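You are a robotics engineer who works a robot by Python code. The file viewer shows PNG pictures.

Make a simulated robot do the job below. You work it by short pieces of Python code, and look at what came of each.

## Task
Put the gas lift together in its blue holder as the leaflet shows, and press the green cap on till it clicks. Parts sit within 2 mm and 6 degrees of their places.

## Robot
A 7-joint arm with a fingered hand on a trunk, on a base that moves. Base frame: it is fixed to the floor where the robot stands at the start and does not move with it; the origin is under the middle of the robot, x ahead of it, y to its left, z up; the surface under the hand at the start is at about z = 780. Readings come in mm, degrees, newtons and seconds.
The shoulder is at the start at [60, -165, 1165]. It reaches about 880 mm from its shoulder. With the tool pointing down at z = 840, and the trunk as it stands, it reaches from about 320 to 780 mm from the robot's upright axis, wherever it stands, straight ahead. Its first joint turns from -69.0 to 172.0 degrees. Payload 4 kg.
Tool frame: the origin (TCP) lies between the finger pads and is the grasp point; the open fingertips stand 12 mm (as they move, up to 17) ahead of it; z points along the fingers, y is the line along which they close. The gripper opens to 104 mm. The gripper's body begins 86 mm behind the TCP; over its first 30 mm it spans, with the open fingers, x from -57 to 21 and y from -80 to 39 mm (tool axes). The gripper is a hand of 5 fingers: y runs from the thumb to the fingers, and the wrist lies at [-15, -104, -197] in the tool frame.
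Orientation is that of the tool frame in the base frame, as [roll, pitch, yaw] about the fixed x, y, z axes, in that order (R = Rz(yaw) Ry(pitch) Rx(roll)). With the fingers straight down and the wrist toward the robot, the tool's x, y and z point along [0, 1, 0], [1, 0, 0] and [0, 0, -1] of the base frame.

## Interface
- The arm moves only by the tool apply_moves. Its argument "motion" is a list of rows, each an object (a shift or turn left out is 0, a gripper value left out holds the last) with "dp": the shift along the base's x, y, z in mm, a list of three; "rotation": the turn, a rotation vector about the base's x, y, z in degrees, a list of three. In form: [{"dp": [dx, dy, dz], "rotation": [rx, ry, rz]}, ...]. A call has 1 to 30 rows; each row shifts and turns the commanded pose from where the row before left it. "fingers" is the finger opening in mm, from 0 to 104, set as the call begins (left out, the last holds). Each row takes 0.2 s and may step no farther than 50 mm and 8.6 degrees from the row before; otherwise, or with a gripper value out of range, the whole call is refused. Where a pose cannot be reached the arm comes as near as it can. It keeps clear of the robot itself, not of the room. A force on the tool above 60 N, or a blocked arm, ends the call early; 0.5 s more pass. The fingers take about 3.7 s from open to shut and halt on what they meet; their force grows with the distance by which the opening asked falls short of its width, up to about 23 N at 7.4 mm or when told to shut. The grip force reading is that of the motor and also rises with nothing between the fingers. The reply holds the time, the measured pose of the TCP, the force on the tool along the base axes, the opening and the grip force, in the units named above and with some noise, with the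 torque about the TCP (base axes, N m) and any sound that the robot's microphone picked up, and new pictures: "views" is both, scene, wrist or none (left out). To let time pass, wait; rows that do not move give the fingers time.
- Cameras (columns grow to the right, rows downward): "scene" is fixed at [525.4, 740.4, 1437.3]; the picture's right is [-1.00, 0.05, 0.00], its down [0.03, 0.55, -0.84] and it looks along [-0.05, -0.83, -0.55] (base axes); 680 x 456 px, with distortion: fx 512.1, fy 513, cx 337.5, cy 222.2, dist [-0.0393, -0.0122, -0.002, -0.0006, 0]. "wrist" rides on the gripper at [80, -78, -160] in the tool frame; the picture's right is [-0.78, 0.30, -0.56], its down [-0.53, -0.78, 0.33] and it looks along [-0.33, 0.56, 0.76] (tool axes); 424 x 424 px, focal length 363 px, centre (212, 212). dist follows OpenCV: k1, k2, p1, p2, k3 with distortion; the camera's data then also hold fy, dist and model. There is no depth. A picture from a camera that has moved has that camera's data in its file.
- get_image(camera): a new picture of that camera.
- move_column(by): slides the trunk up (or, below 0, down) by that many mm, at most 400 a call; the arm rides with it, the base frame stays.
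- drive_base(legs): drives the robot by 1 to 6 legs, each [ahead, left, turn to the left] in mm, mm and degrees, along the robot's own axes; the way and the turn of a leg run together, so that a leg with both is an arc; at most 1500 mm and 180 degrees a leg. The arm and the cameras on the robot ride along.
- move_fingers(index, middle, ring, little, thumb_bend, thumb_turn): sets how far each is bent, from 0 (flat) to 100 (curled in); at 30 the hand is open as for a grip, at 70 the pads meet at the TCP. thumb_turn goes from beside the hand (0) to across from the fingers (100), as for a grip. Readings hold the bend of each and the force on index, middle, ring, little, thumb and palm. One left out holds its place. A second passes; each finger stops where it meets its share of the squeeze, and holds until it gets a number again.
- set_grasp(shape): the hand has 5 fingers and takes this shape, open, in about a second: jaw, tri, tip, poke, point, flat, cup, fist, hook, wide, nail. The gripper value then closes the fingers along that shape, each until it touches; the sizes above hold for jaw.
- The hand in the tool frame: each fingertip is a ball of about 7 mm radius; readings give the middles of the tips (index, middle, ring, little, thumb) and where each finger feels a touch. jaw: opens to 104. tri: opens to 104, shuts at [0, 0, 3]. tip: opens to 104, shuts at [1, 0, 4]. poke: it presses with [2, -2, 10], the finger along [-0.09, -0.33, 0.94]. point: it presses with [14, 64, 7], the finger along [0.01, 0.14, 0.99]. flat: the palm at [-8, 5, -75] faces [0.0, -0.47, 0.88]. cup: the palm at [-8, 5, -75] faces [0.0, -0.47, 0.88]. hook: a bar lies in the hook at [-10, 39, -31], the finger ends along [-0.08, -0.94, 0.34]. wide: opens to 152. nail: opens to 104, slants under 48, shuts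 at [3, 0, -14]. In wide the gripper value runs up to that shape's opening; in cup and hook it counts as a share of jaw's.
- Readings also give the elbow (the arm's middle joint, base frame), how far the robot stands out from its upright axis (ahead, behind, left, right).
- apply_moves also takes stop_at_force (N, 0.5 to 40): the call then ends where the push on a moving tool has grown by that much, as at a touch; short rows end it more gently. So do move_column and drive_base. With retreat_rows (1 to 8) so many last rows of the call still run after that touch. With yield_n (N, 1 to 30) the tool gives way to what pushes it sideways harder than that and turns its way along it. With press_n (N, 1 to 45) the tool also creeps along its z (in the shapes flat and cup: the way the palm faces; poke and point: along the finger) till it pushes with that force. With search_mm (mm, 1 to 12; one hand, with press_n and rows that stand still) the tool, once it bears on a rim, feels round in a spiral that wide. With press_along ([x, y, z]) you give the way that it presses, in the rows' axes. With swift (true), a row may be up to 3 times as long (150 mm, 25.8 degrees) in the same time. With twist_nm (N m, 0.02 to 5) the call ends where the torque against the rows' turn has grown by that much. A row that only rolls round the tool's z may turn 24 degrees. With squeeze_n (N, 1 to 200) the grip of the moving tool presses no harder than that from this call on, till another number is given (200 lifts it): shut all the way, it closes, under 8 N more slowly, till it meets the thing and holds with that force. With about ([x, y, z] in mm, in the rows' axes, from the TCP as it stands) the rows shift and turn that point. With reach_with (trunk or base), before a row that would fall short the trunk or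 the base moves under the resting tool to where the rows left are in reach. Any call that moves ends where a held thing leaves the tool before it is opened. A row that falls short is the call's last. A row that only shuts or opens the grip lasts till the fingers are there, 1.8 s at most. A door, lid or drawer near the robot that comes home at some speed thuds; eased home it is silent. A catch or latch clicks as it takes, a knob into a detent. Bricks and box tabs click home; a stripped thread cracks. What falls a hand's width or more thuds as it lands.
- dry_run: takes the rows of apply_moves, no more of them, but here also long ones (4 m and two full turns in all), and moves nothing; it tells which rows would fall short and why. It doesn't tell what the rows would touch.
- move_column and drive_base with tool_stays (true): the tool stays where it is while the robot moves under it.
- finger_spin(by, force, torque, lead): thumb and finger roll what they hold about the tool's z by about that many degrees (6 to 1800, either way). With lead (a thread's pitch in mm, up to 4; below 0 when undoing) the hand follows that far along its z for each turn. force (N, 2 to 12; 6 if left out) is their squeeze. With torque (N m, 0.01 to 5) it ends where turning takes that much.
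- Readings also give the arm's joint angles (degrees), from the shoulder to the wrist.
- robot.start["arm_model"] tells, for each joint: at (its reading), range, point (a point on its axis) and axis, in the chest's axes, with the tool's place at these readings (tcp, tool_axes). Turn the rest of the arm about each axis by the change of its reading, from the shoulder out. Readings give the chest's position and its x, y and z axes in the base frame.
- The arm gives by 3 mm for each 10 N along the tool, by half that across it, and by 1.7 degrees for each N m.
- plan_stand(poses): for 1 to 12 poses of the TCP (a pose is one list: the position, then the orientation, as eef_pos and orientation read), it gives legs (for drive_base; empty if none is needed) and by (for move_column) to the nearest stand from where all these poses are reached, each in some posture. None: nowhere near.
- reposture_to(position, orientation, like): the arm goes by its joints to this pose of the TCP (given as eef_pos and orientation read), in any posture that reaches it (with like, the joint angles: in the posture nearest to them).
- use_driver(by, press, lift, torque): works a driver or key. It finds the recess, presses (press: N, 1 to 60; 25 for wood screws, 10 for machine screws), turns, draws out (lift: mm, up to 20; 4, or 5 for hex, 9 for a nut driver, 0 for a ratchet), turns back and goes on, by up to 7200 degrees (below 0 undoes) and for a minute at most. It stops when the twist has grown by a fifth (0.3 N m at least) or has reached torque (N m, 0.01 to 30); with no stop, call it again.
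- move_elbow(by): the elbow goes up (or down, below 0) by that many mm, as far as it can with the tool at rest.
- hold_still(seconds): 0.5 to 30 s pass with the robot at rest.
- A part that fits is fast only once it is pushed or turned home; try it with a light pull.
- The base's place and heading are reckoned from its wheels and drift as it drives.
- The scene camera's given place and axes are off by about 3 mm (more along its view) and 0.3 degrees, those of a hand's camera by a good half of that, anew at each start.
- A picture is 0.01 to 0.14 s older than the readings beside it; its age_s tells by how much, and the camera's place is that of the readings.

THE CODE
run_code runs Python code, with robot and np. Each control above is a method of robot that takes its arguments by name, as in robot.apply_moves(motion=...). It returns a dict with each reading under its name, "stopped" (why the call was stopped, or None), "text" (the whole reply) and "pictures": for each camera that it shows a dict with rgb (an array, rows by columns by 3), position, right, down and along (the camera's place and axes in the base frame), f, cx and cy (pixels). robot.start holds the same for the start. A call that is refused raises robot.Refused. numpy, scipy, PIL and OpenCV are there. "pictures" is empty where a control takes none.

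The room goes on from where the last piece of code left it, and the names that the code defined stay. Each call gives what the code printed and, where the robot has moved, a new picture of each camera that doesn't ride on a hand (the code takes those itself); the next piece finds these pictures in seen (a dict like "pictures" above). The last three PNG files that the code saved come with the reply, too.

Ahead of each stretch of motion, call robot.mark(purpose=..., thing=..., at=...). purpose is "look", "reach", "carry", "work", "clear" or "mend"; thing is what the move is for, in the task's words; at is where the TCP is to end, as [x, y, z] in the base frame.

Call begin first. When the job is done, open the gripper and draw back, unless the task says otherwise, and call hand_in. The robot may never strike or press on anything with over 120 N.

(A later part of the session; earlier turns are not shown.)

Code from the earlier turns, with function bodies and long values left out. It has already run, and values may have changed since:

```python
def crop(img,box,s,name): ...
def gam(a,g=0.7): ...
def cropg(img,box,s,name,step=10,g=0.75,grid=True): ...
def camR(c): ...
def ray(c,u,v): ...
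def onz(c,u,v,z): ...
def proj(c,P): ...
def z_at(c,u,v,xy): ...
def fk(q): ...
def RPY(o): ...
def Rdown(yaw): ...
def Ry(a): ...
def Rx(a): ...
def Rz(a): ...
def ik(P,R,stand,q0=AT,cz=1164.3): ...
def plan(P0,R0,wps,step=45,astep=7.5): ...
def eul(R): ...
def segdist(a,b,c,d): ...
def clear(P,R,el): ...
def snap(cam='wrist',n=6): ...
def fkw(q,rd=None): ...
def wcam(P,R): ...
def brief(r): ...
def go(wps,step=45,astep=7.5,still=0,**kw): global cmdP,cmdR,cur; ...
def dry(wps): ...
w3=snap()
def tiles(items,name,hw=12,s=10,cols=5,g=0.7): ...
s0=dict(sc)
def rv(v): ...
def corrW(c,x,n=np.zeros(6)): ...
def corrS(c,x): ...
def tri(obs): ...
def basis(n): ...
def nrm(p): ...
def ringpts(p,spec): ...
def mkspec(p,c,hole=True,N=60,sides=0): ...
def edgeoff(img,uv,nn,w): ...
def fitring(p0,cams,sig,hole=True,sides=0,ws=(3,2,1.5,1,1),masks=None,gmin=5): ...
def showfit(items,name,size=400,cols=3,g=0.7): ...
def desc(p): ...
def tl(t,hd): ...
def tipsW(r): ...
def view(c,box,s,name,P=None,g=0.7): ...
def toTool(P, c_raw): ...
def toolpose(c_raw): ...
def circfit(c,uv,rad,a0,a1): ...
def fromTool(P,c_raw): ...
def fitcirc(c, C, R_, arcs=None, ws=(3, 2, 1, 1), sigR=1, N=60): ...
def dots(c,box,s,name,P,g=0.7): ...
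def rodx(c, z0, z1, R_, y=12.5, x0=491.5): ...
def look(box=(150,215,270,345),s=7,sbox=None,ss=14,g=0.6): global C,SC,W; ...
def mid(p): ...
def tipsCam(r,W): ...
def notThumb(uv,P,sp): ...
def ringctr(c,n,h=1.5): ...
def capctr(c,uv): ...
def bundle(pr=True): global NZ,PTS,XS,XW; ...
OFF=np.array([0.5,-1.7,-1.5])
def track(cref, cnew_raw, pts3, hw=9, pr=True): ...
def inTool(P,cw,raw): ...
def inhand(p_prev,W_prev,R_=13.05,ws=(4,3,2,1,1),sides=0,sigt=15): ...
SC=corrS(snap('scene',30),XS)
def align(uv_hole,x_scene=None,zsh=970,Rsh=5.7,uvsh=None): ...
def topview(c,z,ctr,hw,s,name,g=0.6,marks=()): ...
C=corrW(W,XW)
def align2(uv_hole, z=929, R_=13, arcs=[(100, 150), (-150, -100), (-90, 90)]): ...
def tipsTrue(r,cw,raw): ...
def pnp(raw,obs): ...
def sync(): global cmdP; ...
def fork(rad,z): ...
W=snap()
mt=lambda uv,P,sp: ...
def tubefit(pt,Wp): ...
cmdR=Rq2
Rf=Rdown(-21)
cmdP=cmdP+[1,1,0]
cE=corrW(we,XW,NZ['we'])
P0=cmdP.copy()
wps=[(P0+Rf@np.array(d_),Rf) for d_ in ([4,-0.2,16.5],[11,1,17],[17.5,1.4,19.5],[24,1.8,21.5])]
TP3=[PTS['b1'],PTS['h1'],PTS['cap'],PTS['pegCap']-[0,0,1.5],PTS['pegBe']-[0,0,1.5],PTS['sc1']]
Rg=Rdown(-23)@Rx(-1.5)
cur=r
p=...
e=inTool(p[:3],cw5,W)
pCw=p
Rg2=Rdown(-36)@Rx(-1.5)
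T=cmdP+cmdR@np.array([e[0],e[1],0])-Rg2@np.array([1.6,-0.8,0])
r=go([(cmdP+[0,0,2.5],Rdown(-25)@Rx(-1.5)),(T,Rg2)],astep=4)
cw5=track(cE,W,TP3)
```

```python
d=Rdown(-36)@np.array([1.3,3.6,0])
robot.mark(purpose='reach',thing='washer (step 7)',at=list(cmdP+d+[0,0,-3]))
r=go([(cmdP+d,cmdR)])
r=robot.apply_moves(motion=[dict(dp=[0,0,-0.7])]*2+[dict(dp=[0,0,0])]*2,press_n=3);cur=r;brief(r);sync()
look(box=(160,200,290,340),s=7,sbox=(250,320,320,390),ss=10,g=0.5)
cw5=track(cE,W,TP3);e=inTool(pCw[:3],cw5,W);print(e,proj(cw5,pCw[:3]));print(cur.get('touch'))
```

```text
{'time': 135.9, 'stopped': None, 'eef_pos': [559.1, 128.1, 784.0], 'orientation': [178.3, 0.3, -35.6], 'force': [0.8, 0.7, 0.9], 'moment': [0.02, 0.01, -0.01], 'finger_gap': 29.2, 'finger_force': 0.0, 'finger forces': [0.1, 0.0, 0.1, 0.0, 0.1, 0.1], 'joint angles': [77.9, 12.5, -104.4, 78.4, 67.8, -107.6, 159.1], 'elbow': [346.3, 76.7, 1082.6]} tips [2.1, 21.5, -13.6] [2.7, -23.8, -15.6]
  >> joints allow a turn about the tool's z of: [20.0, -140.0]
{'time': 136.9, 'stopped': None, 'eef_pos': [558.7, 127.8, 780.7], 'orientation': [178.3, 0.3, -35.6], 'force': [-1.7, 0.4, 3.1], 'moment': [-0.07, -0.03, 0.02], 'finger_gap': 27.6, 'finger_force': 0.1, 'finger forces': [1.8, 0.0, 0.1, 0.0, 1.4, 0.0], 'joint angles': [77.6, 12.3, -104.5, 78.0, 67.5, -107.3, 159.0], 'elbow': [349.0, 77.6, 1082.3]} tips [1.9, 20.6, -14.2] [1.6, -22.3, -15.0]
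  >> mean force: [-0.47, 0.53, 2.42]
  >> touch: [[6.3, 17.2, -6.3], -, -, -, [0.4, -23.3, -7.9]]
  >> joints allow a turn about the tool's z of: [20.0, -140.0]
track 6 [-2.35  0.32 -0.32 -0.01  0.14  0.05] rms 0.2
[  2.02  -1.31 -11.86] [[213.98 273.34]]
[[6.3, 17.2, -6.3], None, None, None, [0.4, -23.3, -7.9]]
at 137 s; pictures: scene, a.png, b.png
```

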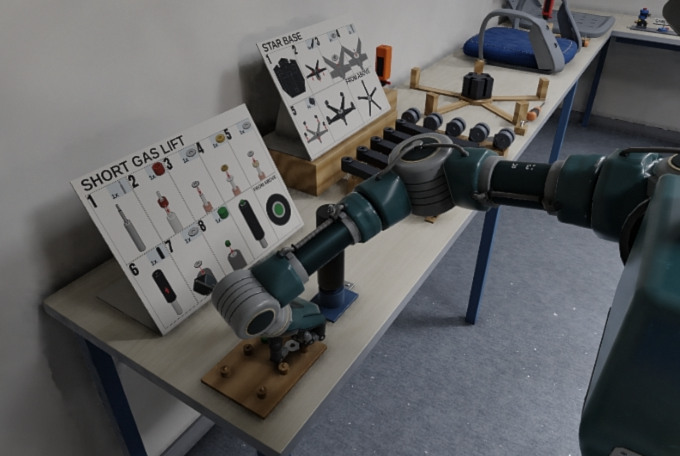

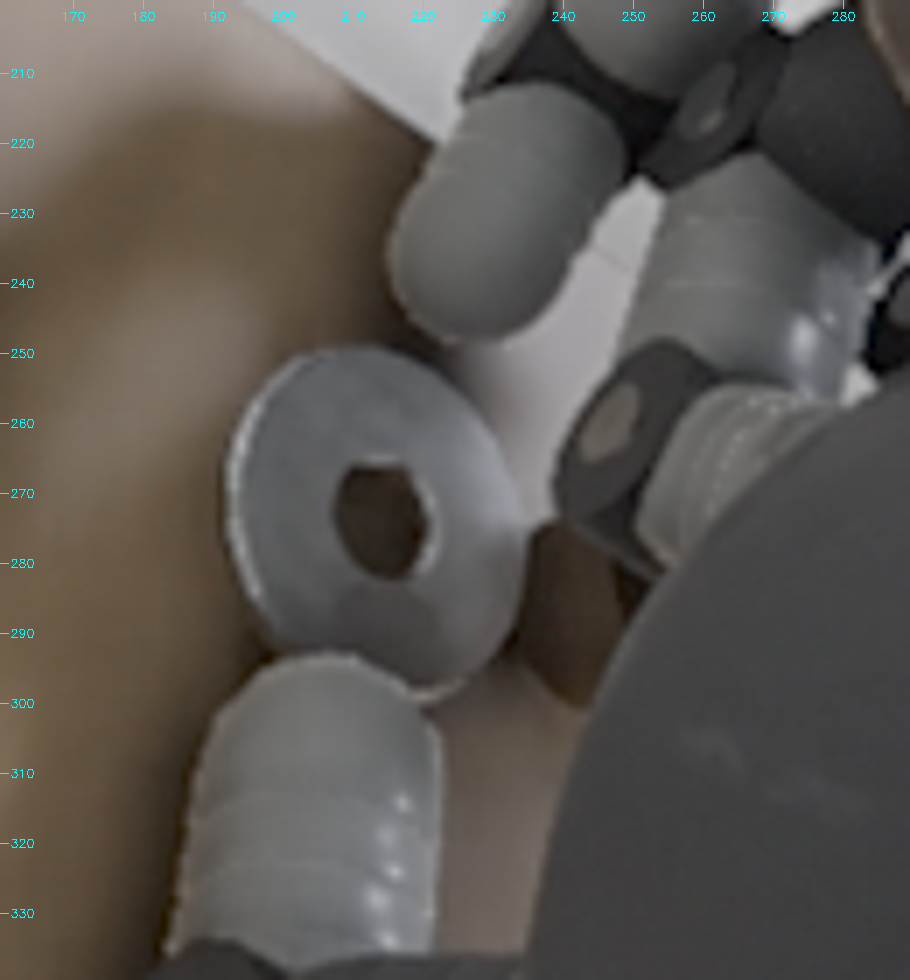

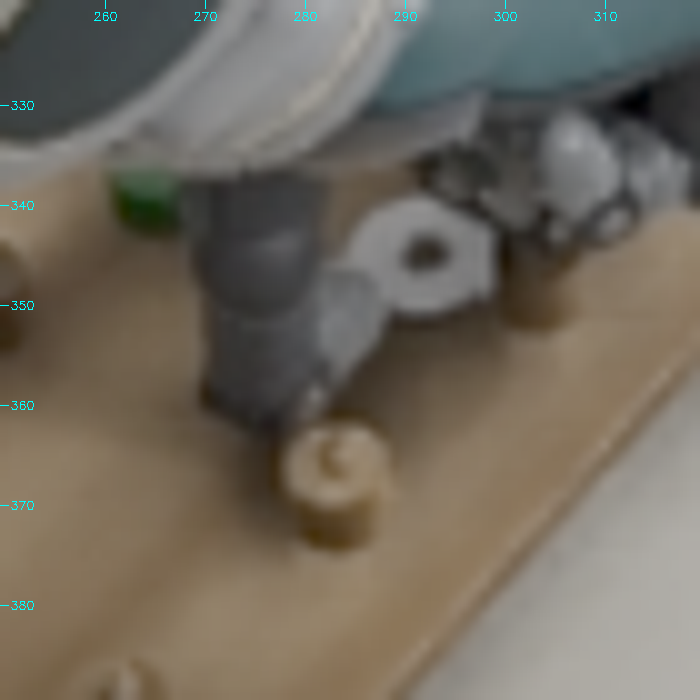

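```python
r=robot.apply_moves(motion=[dict(dp=[0,0,0])]*6,press_n=3,fingers=0,squeeze_n=5);cur=r;brief(r);sync()
t=r['touch']
if 18<r['finger_gap']<23 and t[0] and t[4]:
    robot.mark(purpose='carry',thing='washer (step 7)',at=list(cmdP+[3,-3,22]))
    r=go([(cmdP+[2,-1.5,2.5],cmdR),(cmdP+[3,-2.5,8],cmdR),(cmdP+[3,-3,22],cmdR)],step=4)
look(box=(160,200,290,340),s=7,sbox=(250,310,320,380),ss=10,g=0.5)
```

```text
{'time': 138.8, 'stopped': None, 'eef_pos': [558.7, 128.3, 781.1], 'orientation': [178.3, 0.3, -35.6], 'force': [0.0, 1.3, 3.5], 'moment': [0.0, 0.01, 0.0], 'finger_gap': 19.7, 'finger_force': 4.6, 'finger forces': [5.0, 0.1, 0.1, 0.1, 5.5, 0.0], 'joint angles': [77.6, 12.3, -104.4, 78.1, 67.6, -107.4, 159.0], 'elbow': [347.6, 79.1, 1080.7]} tips [3.0, 16.7, -12.6] [2.8, -19.8, -15.7]
  >> mean force: [0.22, 0.33, 3.14]
  >> touch: [[1.0, 11.8, -8.4], -, -, -, [-1.1, -12.7, -7.7]]
  >> joints allow a turn about the tool's z of: [20.0, -140.0]
{'time': 141.1, 'stopped': None, 'eef_pos': [561.4, 123.3, 802.2], 'orientation': [178.3, 0.3, -35.6], 'force': [-1.6, 0.2, -0.1], 'moment': [0.0, -0.01, -0.02], 'finger_gap': 19.4, 'finger_force': 5.1, 'finger forces': [4.2, 0.0, 0.0, 0.0, 4.1, 0.1], 'joint angles': [79.2, 13.2, -103.2, 79.3, 68.3, -109.2, 158.3], 'elbow': [347.4, 76.1, 1092.7]} tips [3.0, 16.7, -12.6] [2.8, -19.8, -15.7]
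  >> touch: [[-0.5, 12.4, -7.8], -, -, -, [-0.9, -13.4, -7.0]]
  >> joints allow a turn about the tool's z of: [20.0, -140.0]
at 141 s; pictures: scene, a.png, b.png
```

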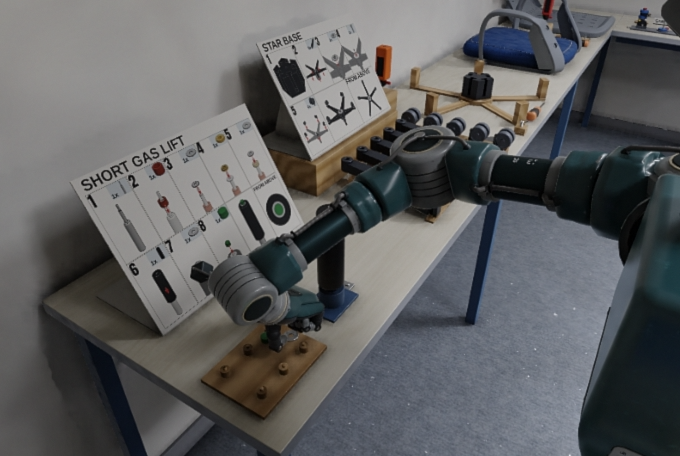

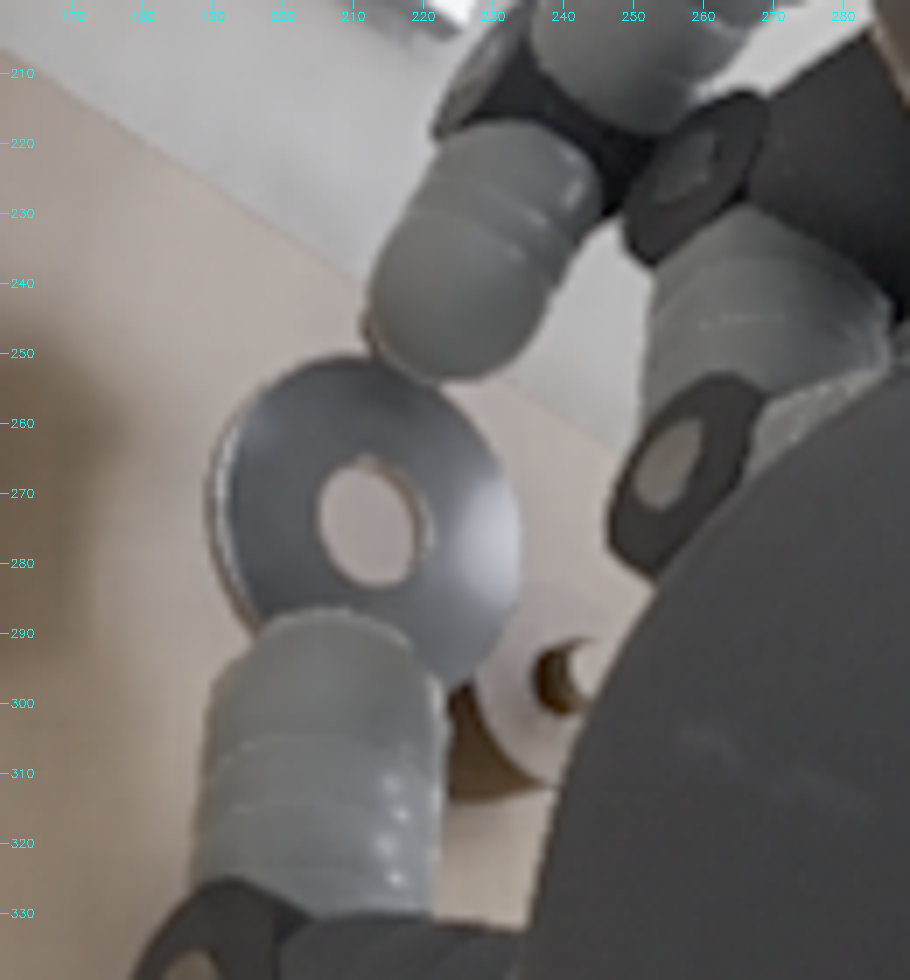

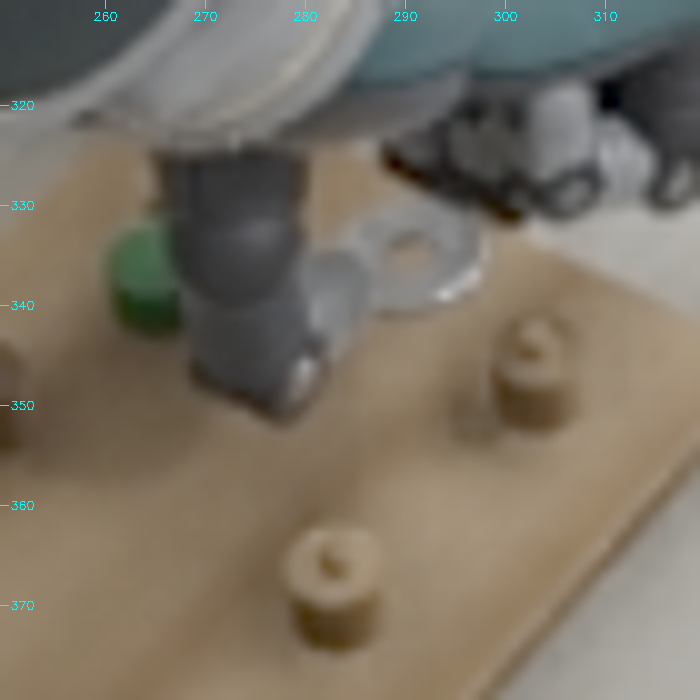

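```python
cmdP=np.array([561.5,124.2,802.5])
robot.mark(purpose='carry',thing='washer (step 7)',at=[491.2,12,995.5])
wps=[([566,132,850],Rdown(-18)@Rx(-1)),([555,120,985],Rdown(52)),([512,48,1004],Rdown(82)),([491.2,12,995.5],Rdown(90))]
dry(wps)
r=go(wps,step=36,astep=7)
look(box=(140,210,280,350),s=7,ss=14,g=0.6)
```

```text
every row is in reach
fingertips at the last pose, as now bent (base frame): [[509.0, 15.0, 1008.0], [489.0, 4.0, 1052.0], [487.0, -12.0, 1059.0], [486.0, -24.0, 1064.0], [473.0, 15.0, 1010.0]]
{'time': 145.9, 'stopped': None, 'eef_pos': [493.7, 14.1, 994.7], 'orientation': [179.6, 0.0, 89.7], 'force': [0.1, -0.1, -0.1], 'moment': [0.0, 0.01, -0.03], 'finger_gap': 19.4, 'finger_force': 4.7, 'finger forces': [4.1, 0.0, 0.1, 0.0, 4.1, 0.0], 'joint angles': [104.7, 64.5, -102.9, 109.1, 89.3, -51.5, 10.8], 'elbow': [69.3, -21.9, 1204.1]} tips [3.0, 16.7, -12.6] [2.8, -19.8, -15.7]
  >> touch: [[-1.5, 11.8, -8.0], -, -, -, [-0.8, -12.8, -7.2]]
  >> joints allow a turn about the tool's z of: [180.0, -170.0]
at 146 s; pictures: scene, a.png, b.png
```

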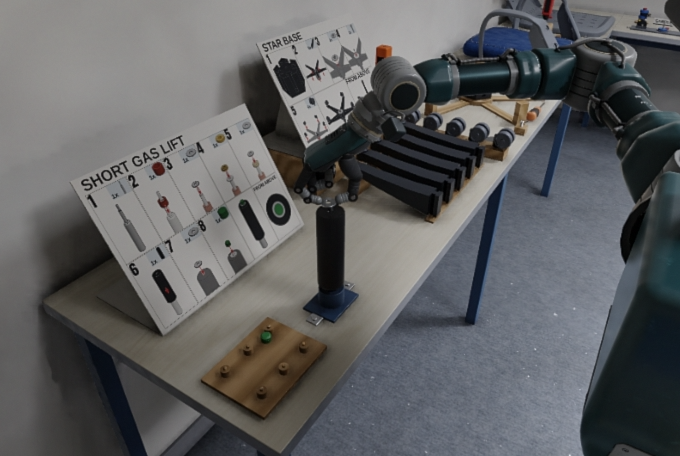

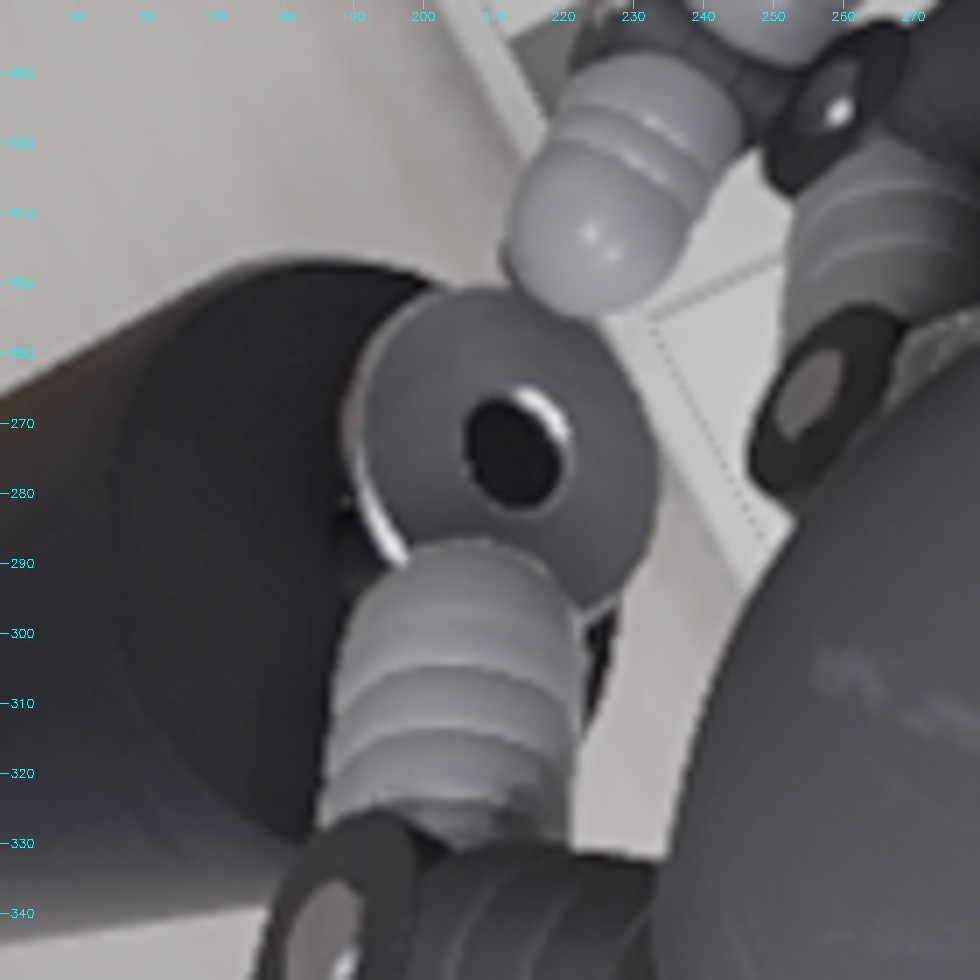

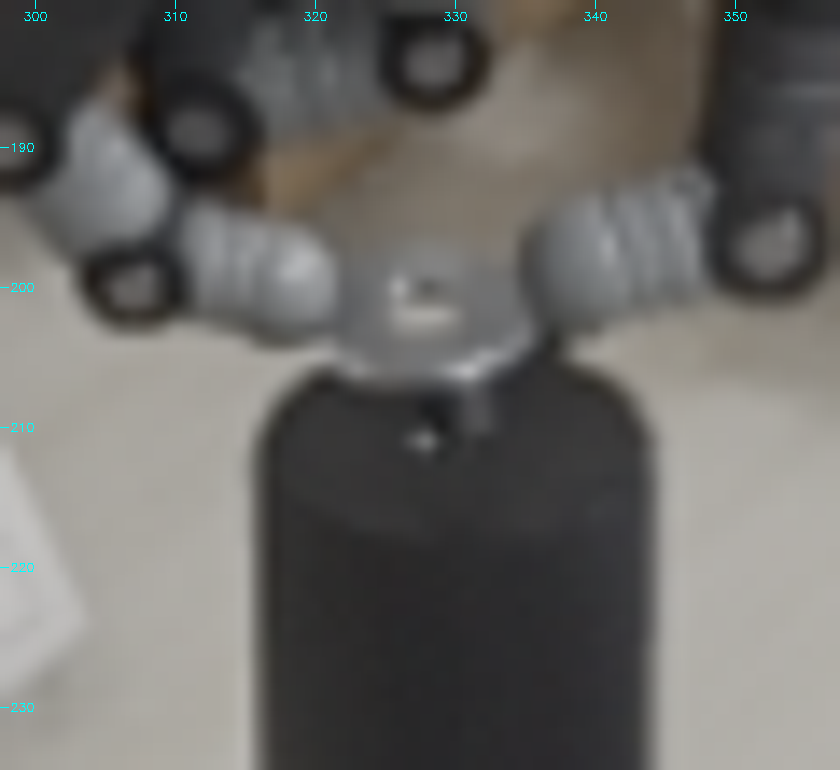

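```python
def tubeaxis(ztop=984):
    m=lambda uv,P,sp:(uv[:,0]<np.where(uv[:,1]<290,195,165))
    pj,Dj=fitring([493,13,ztop,0,0,23.9,4.55,151.5],[C],[5,5,1e-4,.5,.5,1e-4,1e-4,1e-4],hole=False,sides=14,ws=(6,5,4,3,2,1,1),gmin=3,masks=[m]);return pj,Dj
def offset(uv_hole,dx):
    pj,Dj=tubeaxis();o=C['position'];r_=ray(C,*uv_hole);h=r_[:2]/np.linalg.norm(r_[:2]);l=np.array([-h[1],h[0]]);lat=(pj[:2]-o[:2])@l
    dy=(lat-dx*l[0])/l[1];print(desc(pj),'lat',lat,'-> move',dx,dy);return np.array([dx,dy,0]),pj
d,pj=offset((213.2,274.2),-3.1);print(fromTool(np.array([0.5,-0.8,-8.8])-OFF,W))
if np.abs(d).max()<4.5:
    cmdP=np.array([493.7,14.1,994.7])
    robot.mark(purpose='carry',thing='washer (step 7)',at=list(cmdP+d+[0,0,-15]))
    r=go([(cmdP+d+[0,0,-2],cmdR)])
    look(box=(140,210,280,350),s=7,ss=14,g=0.6);offset((213.2,274.2),0)
```

```text
top [491.52  15.1  984.  ] tilt 0.3 toward -26 OD 47.80 ID 9.10 h 151.50 lat -2.694821703672589 -> move -3.1 -0.7010290130985446
[ 496.73   13.06 1002.46]
{'time': 146.4, 'stopped': None, 'eef_pos': [490.9, 12.4, 992.3], 'orientation': [179.6, 0.1, 89.7], 'force': [0.3, -0.4, 0.2], 'moment': [0.0, 0.0, -0.02], 'finger_gap': 19.4, 'finger_force': 5.2, 'finger forces': [4.1, 0.0, 0.1, 0.0, 4.0, 0.1], 'joint angles': [104.6, 65.2, -103.0, 109.6, 89.0, -51.4, 10.7], 'elbow': [63.6, -21.6, 1199.8]} tips [3.0, 16.7, -12.6] [2.8, -19.8, -15.7]
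  >> touch: [[-0.7, 11.9, -8.2], -, -, -, [-1.0, -13.0, -7.1]]
  >> joints allow a turn about the tool's z of: [160.0, -170.0]
top [489.61  17.06 984.  ] tilt 0.2 toward 123 OD 47.80 ID 9.10 h 151.50 lat 0.5137033709979937 -> move 0 0.7284932051382074
at 146 s; pictures: scene, a.png, b.png
```

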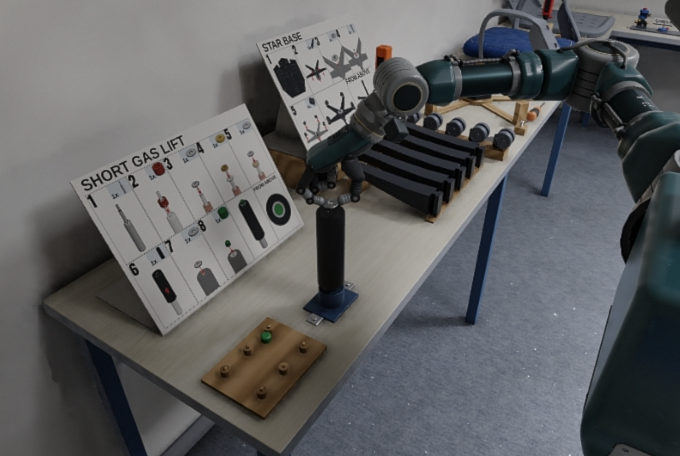

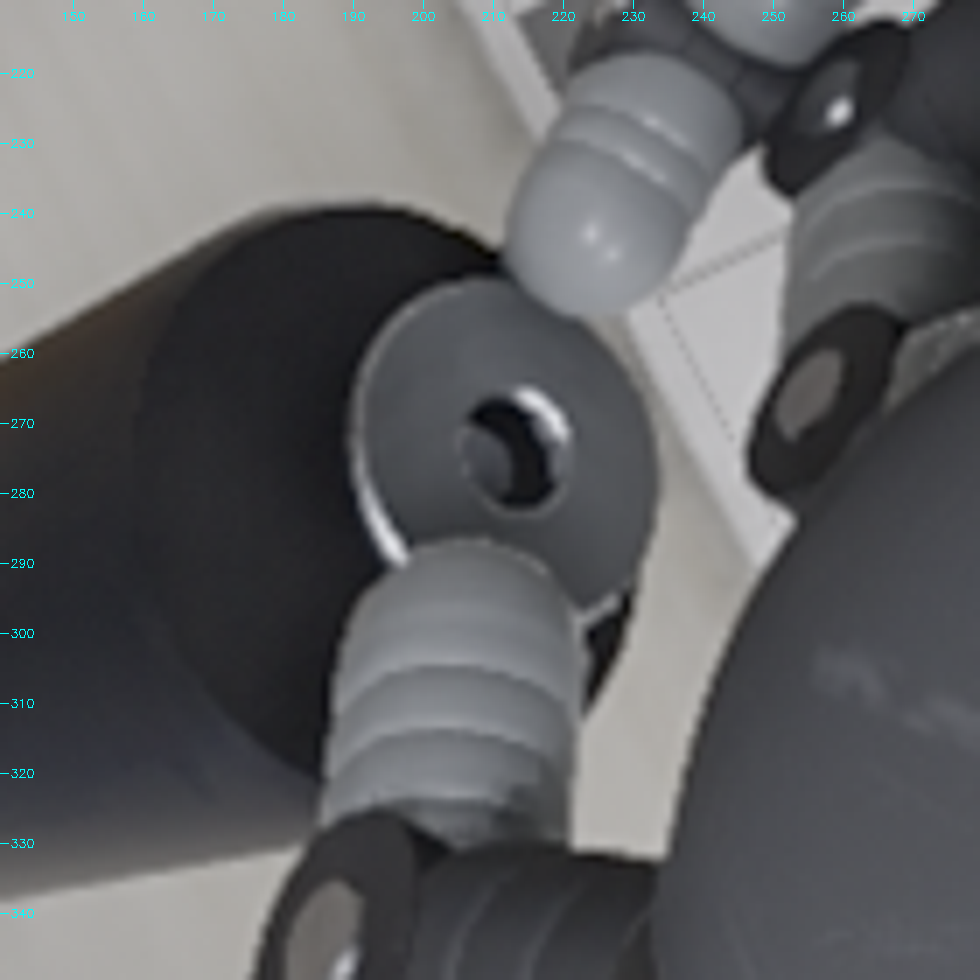

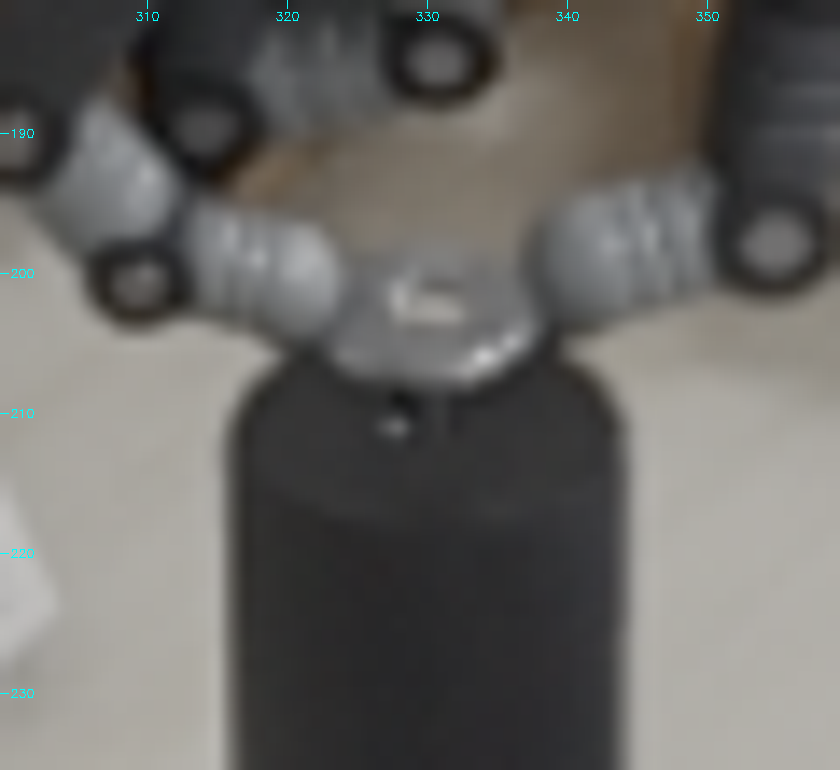

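```python
r=go([(cmdP+[0.4,0.2,-12.5],cmdR)],step=3.2,stop_at_force=3)
look(box=(140,210,280,350),s=7,ss=14,g=0.6)
if not r['stopped']:
    robot.mark(purpose='clear',thing='washer (step 7)',at=list(cmdP))
    r=go([(cmdP,cmdR)],fingers=34)
    look(box=(140,210,280,350),s=7,ss=14,g=0.6)
Ww7=W;Sw7=SC
c3=corrW(w3,XW,NZ['w3']);cS=corrS(s0,XS)
pcap,Dcap=fitring([*PTS['cap'][:2],799,0,0,9,4,11.5],[c3,cE],[3,3,3,1e-4,1e-4,2,1e-4,3],hole=False,sides=5,ws=(3,2,1,1));print(desc(pcap))
showfit([(pcap,Dcap,'cap')],'c.png',450,2)
print(fitcirc(cE,[*PTS['pegCap'][:2],799],7,[(60,300)],ws=(2,1,1))[:2])
```

```text
{'time': 147.5, 'stopped': None, 'eef_pos': [488.3, 12.7, 979.8], 'orientation': [179.7, 0.0, 90.2], 'force': [0.6, -0.1, -0.5], 'moment': [-0.04, -0.01, 0.0], 'finger_gap': 19.4, 'finger_force': 5.2, 'finger forces': [4.2, 0.1, 0.0, 0.0, 3.9, 0.0], 'joint angles': [103.2, 65.4, -103.3, 109.5, 88.6, -50.2, 9.8], 'elbow': [62.9, -22.0, 1194.7]} tips [3.0, 16.7, -12.6] [2.8, -19.8, -15.7]
  >> touch: [[-0.7, 11.6, -8.6], -, -, -, [-0.7, -13.5, -7.1]]
  >> joints allow a turn about the tool's z of: [160.0, -170.0]
{'time': 149.0, 'stopped': None, 'eef_pos': [488.1, 12.5, 979.8], 'orientation': [179.7, 0.0, 90.2], 'force': [-0.8, -0.5, -0.9], 'moment': [0.02, -0.01, 0.0], 'finger_gap': 34.7, 'finger_force': 0.1, 'finger forces': [0.0, 0.1, 0.1, 0.1, 0.0, 0.1], 'joint angles': [103.2, 65.4, -103.3, 109.5, 88.6, -50.2, 9.8], 'elbow': [62.9, -22.0, 1194.7]} tips [1.9, 25.6, -14.0] [2.2, -24.9, -14.5]
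  >> mean force: [0.08, 0.22, 0.11]
  >> joints allow a turn about the tool's z of: [160.0, -170.0]
top [607.24 111.41 800.26] tilt 0.0 toward 171 OD 17.79 ID 8.00 h 10.53
(array([602.95,  92.11, 799.  ]), np.float64(8.048782718745139))
at 149 s; pictures: scene, a.png, b.png, c.png
```

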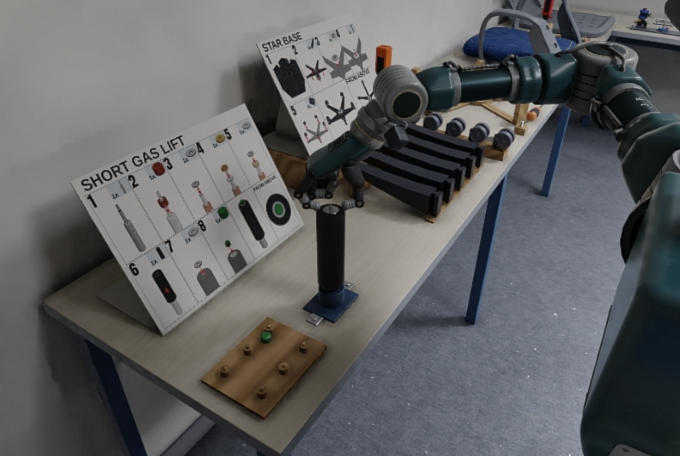

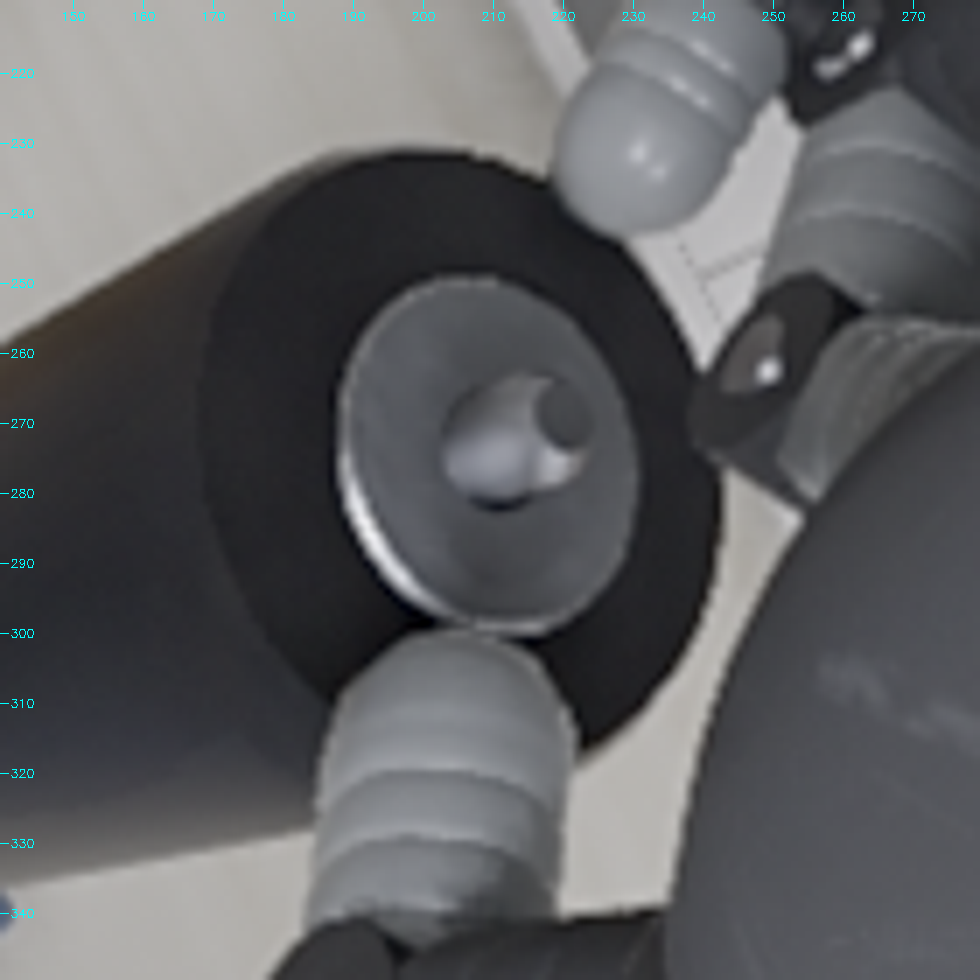

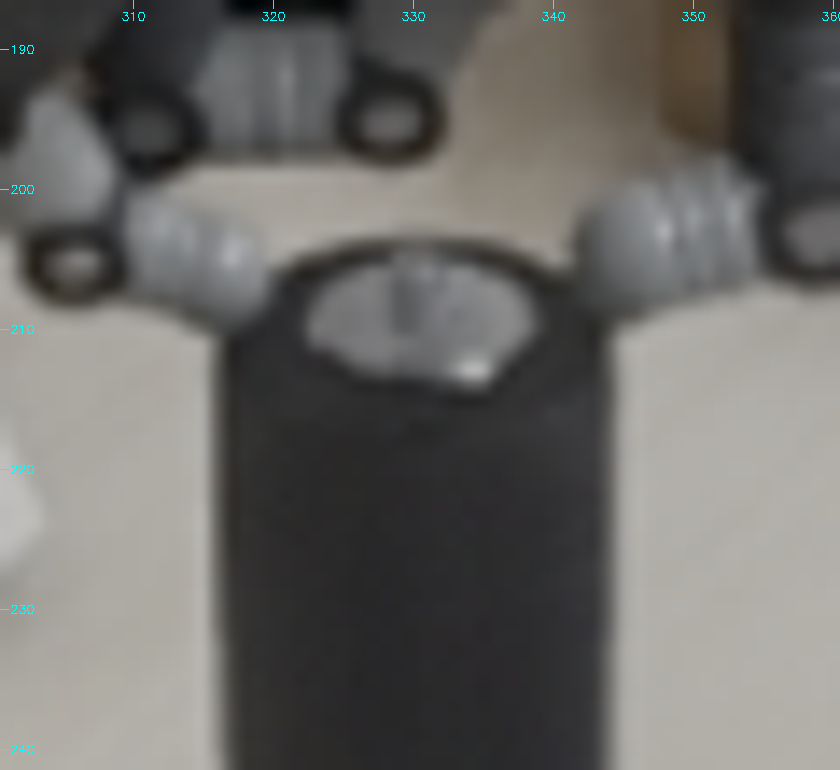

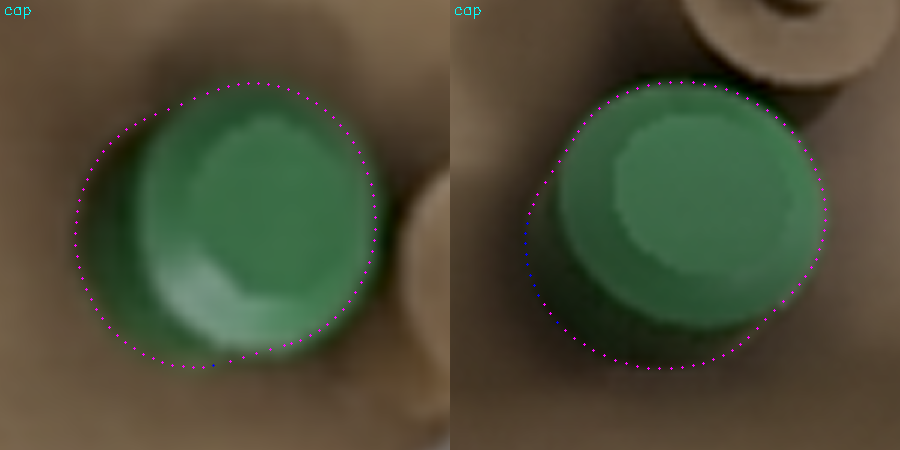

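```python
cmdP=np.array([489.5,12.8,979.9])
Rc=Rdown(58)@Rx(-1.5);T=np.array([607.5,110.8,0])-Rdown(58)@np.array([2.4,-0.8,0]);T[2]=801
robot.mark(purpose='reach',thing='green cap',at=list(T))
wps=[([490,14,1003],Rdown(90)),([525,60,1005],Rdown(78)),([585,112,925],Rdown(62)),(T+[0,0,35],Rc),(T+[0,0,10],Rc),(T,Rc)]
dry(wps)
r=go(wps,step=36,fingers=29)
look(box=(140,200,290,360),s=6,ss=14,g=0.5)
def captop(c,uv,z=800.8):
    a=fitcirc(c,onz(c,*uv,z),6.4,ws=(3,2,1,1),sigR=.3);return a
a=captop(C,proj(C,PTS['cap'])[0]);print(a[:2],toTool(a[0],W)+OFF,toolpose(W)[0])
dots(C,(140,200,290,360),6,'a.png',a[2],g=0.5)
```

```text
every row is in reach
fingertips at the last pose, as now bent (base frame): [[629.0, 96.0, 816.0], [598.0, 102.0, 849.0], [587.0, 90.0, 859.0], [579.0, 82.0, 865.0], [586.0, 122.0, 816.0]]
{'time': 152.0, 'stopped': None, 'eef_pos': [606.1, 106.5, 802.8], 'orientation': [178.6, 0.4, 58.2], 'force': [-0.6, -0.4, -0.3], 'moment': [0.0, 0.03, -0.01], 'finger_gap': 29.3, 'finger_force': 0.0, 'finger forces': [0.0, 0.0, 0.0, 0.0, 0.1, 0.0], 'joint angles': [84.0, 33.1, -110.7, 100.5, 37.7, -58.5, 86.3], 'elbow': [255.1, 4.9, 1124.7]} tips [1.4, 22.1, -14.2] [1.7, -23.1, -14.5]
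  >> joints allow a turn about the tool's z of: [130.0, -40.0]
(array([608.33, 109.52, 800.8 ]), np.float64(6.891844370008522)) [ 4.39 -2.77 -0.15] [607.16 105.68 802.2 ]
at 152 s; pictures: scene, b.png, a.png
```

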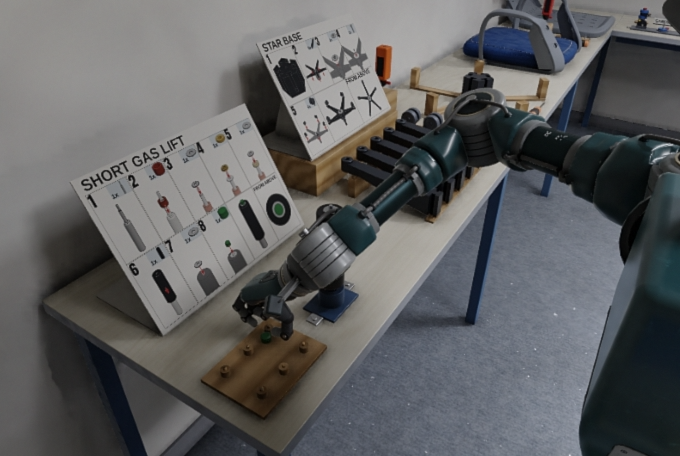

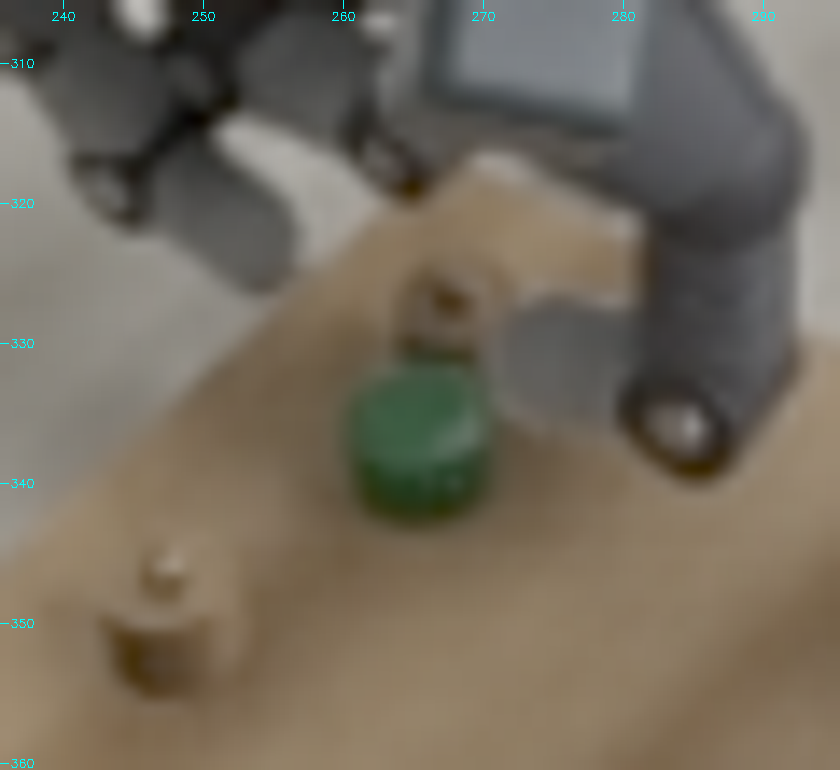

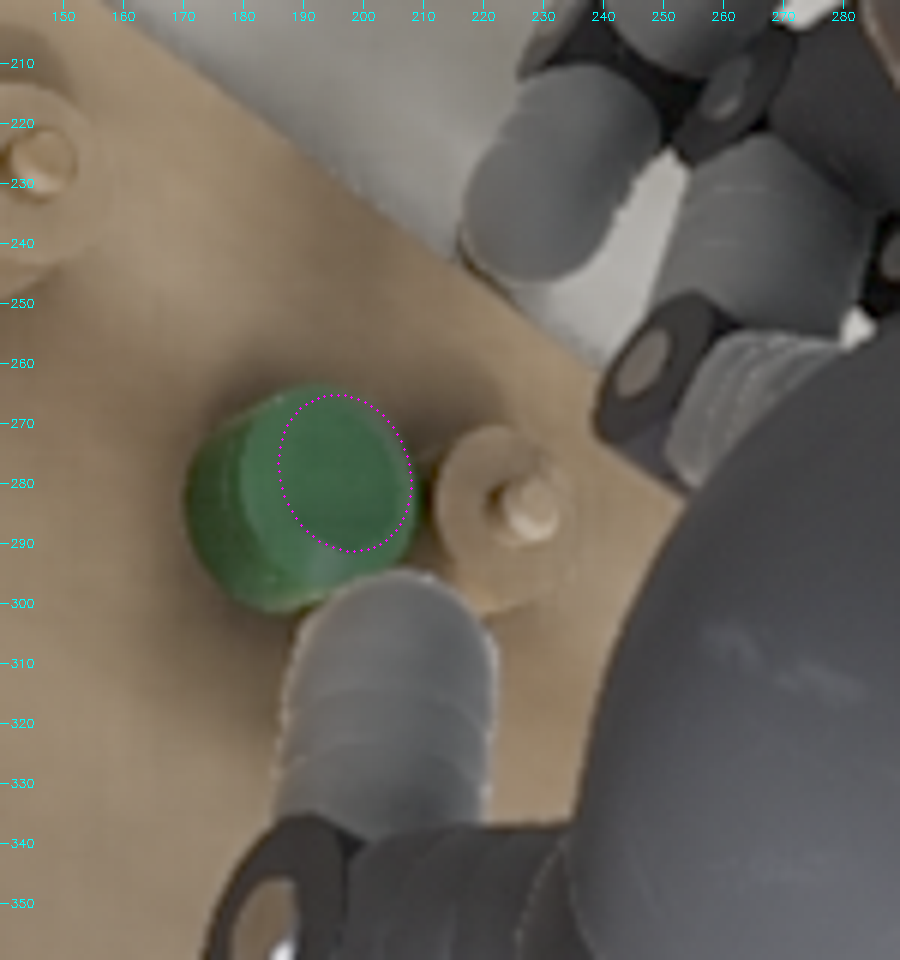

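```python
T=cmdP+cmdR@np.array([2.3,-2.0,14.0])
robot.mark(purpose='reach',thing='green cap',at=list(T))
r=go([(T,cmdR)],step=4,fingers=25)
look(box=(160,210,280,340),s=7,ss=14,g=0.5)
a=captop(C,proj(C,a[0])[0]);e=toTool(a[0],W)+OFF;print(a[:2],e,toolpose(W)[0],proj(C,a[0]))
dots(C,(160,210,280,340),7,'a.png',a[2],g=0.5)
```

```text
{'time': 153.3, 'stopped': None, 'eef_pos': [607.7, 111.1, 787.7], 'orientation': [178.6, 0.4, 58.1], 'force': [1.1, -0.2, -0.1], 'moment': [0.0, 0.0, 0.02], 'finger_gap': 24.4, 'finger_force': 0.1, 'finger forces': [0.1, 0.1, 0.0, 0.0, 0.0, 0.0], 'joint angles': [82.1, 32.2, -110.8, 99.1, 35.9, -58.1, 87.2], 'elbow': [253.6, 9.2, 1112.5]} tips [2.3, 20.1, -14.5] [2.2, -19.8, -14.5]
  >> joints allow a turn about the tool's z of: [130.0, -40.0]
(array([607.98, 109.59, 800.8 ]), np.float64(6.559334368510508)) [ -0.3   -1.4  -14.52] [608.36 110.18 787.77] [[220.46 274.6 ]]
at 153 s; pictures: scene, b.png, a.png
```

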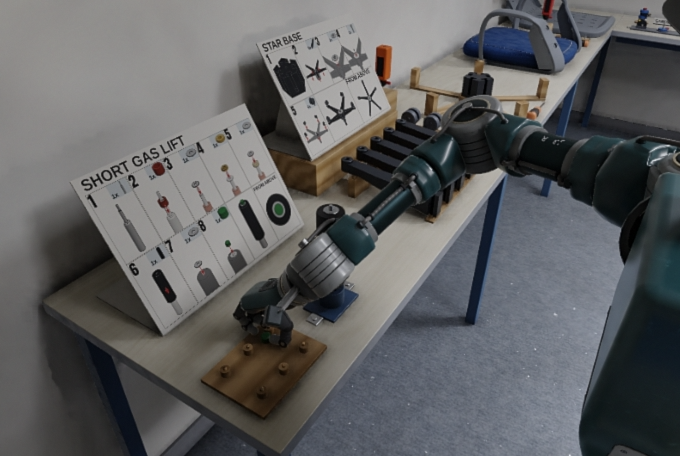

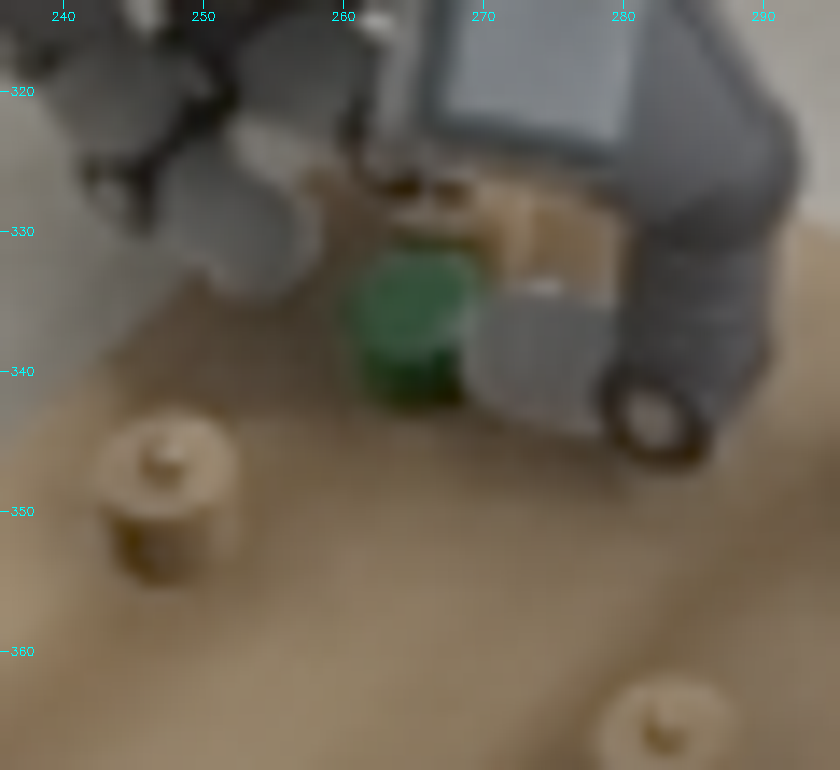

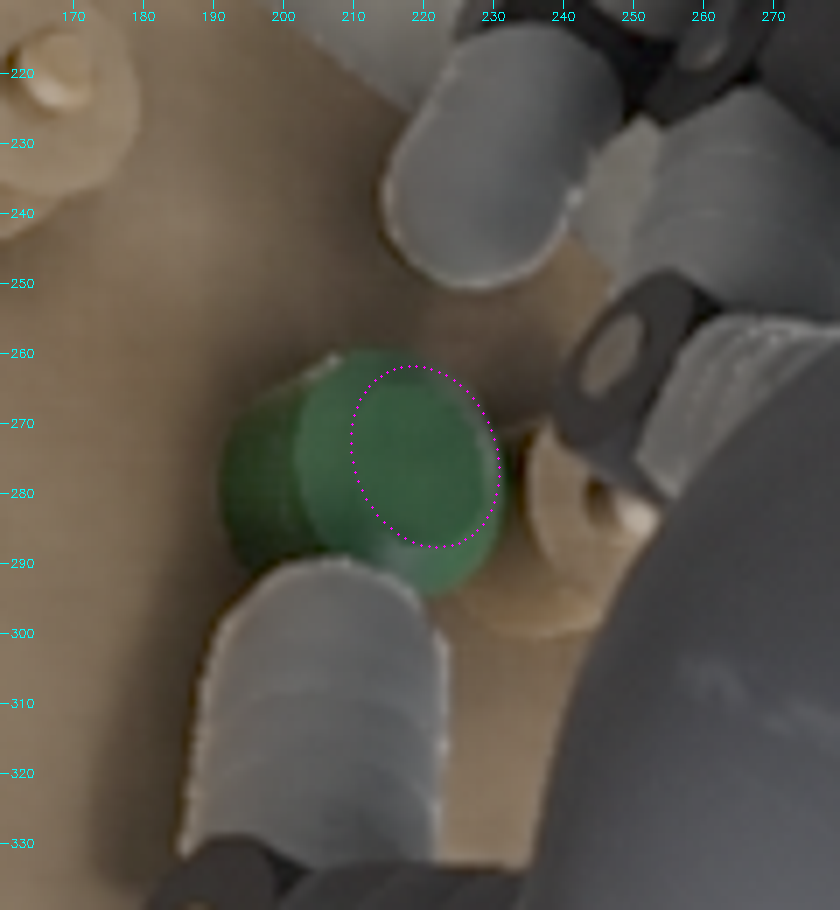

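```python
r=go([(cmdP+cmdR@np.array([-1.8,-0.5,-0.3]),cmdR)],fingers=20)
look(box=(160,210,280,340),s=7,ss=14,g=0.5)
a=fitcirc(C,onz(C,217,273.5,800.8),6.1,ws=(2,1.5,1,1),sigR=.1);e=toTool(a[0],W)+OFF;print(a[:2],e,proj(C,a[0]))
dots(C,(160,210,280,340),7,'c.png',a[2],g=0.5)
if abs(e[0]-1.9)<1.4:
    r=go([(cmdP,cmdR)],fingers=0,squeeze_n=5)
    look(box=(160,210,280,340),s=7,ss=14,g=0.5)
```

```text
{'time': 153.9, 'stopped': None, 'eef_pos': [605.8, 108.4, 787.4], 'orientation': [178.6, 0.4, 58.1], 'force': [-0.2, 0.1, 0.8], 'moment': [0.01, -0.02, -0.01], 'finger_gap': 21.9, 'finger_force': 2.5, 'finger forces': [0.0, 0.0, 0.0, 0.1, 0.0, 0.1], 'joint angles': [82.2, 32.7, -110.8, 99.5, 35.8, -58.1, 87.1], 'elbow': [255.3, 7.5, 1114.9]} tips [1.7, 17.6, -14.0] [2.1, -17.5, -15.8]
  >> joints allow a turn about the tool's z of: [130.0, -40.0]
(array([606.65, 111.4 , 800.8 ]), np.float64(6.837186474711294)) [  2.59  -2.55 -15.27] [[216.2  273.55]]
{'time': 155.0, 'stopped': None, 'eef_pos': [605.4, 109.1, 788.8], 'orientation': [178.6, 0.4, 58.1], 'force': [-0.4, 0.1, 2.1], 'moment': [0.03, -0.01, -0.01], 'finger_gap': 12.7, 'finger_force': 5.5, 'finger forces': [3.8, 0.0, 0.1, 0.0, 4.3, 0.1], 'joint angles': [82.2, 32.7, -110.7, 99.5, 35.9, -58.1, 87.1], 'elbow': [255.3, 7.5, 1114.9]} tips [4.2, 12.6, -12.2] [3.3, -14.9, -14.5]
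  >> mean force: [-0.06, 0.01, 0.76]
  >> touch: [[1.7, 7.9, -9.2], -, -, -, [1.6, -9.0, -9.0]]
  >> joints allow a turn about the tool's z of: [130.0, -40.0]
at 155 s; pictures: scene, c.png, a.png, b.png
```

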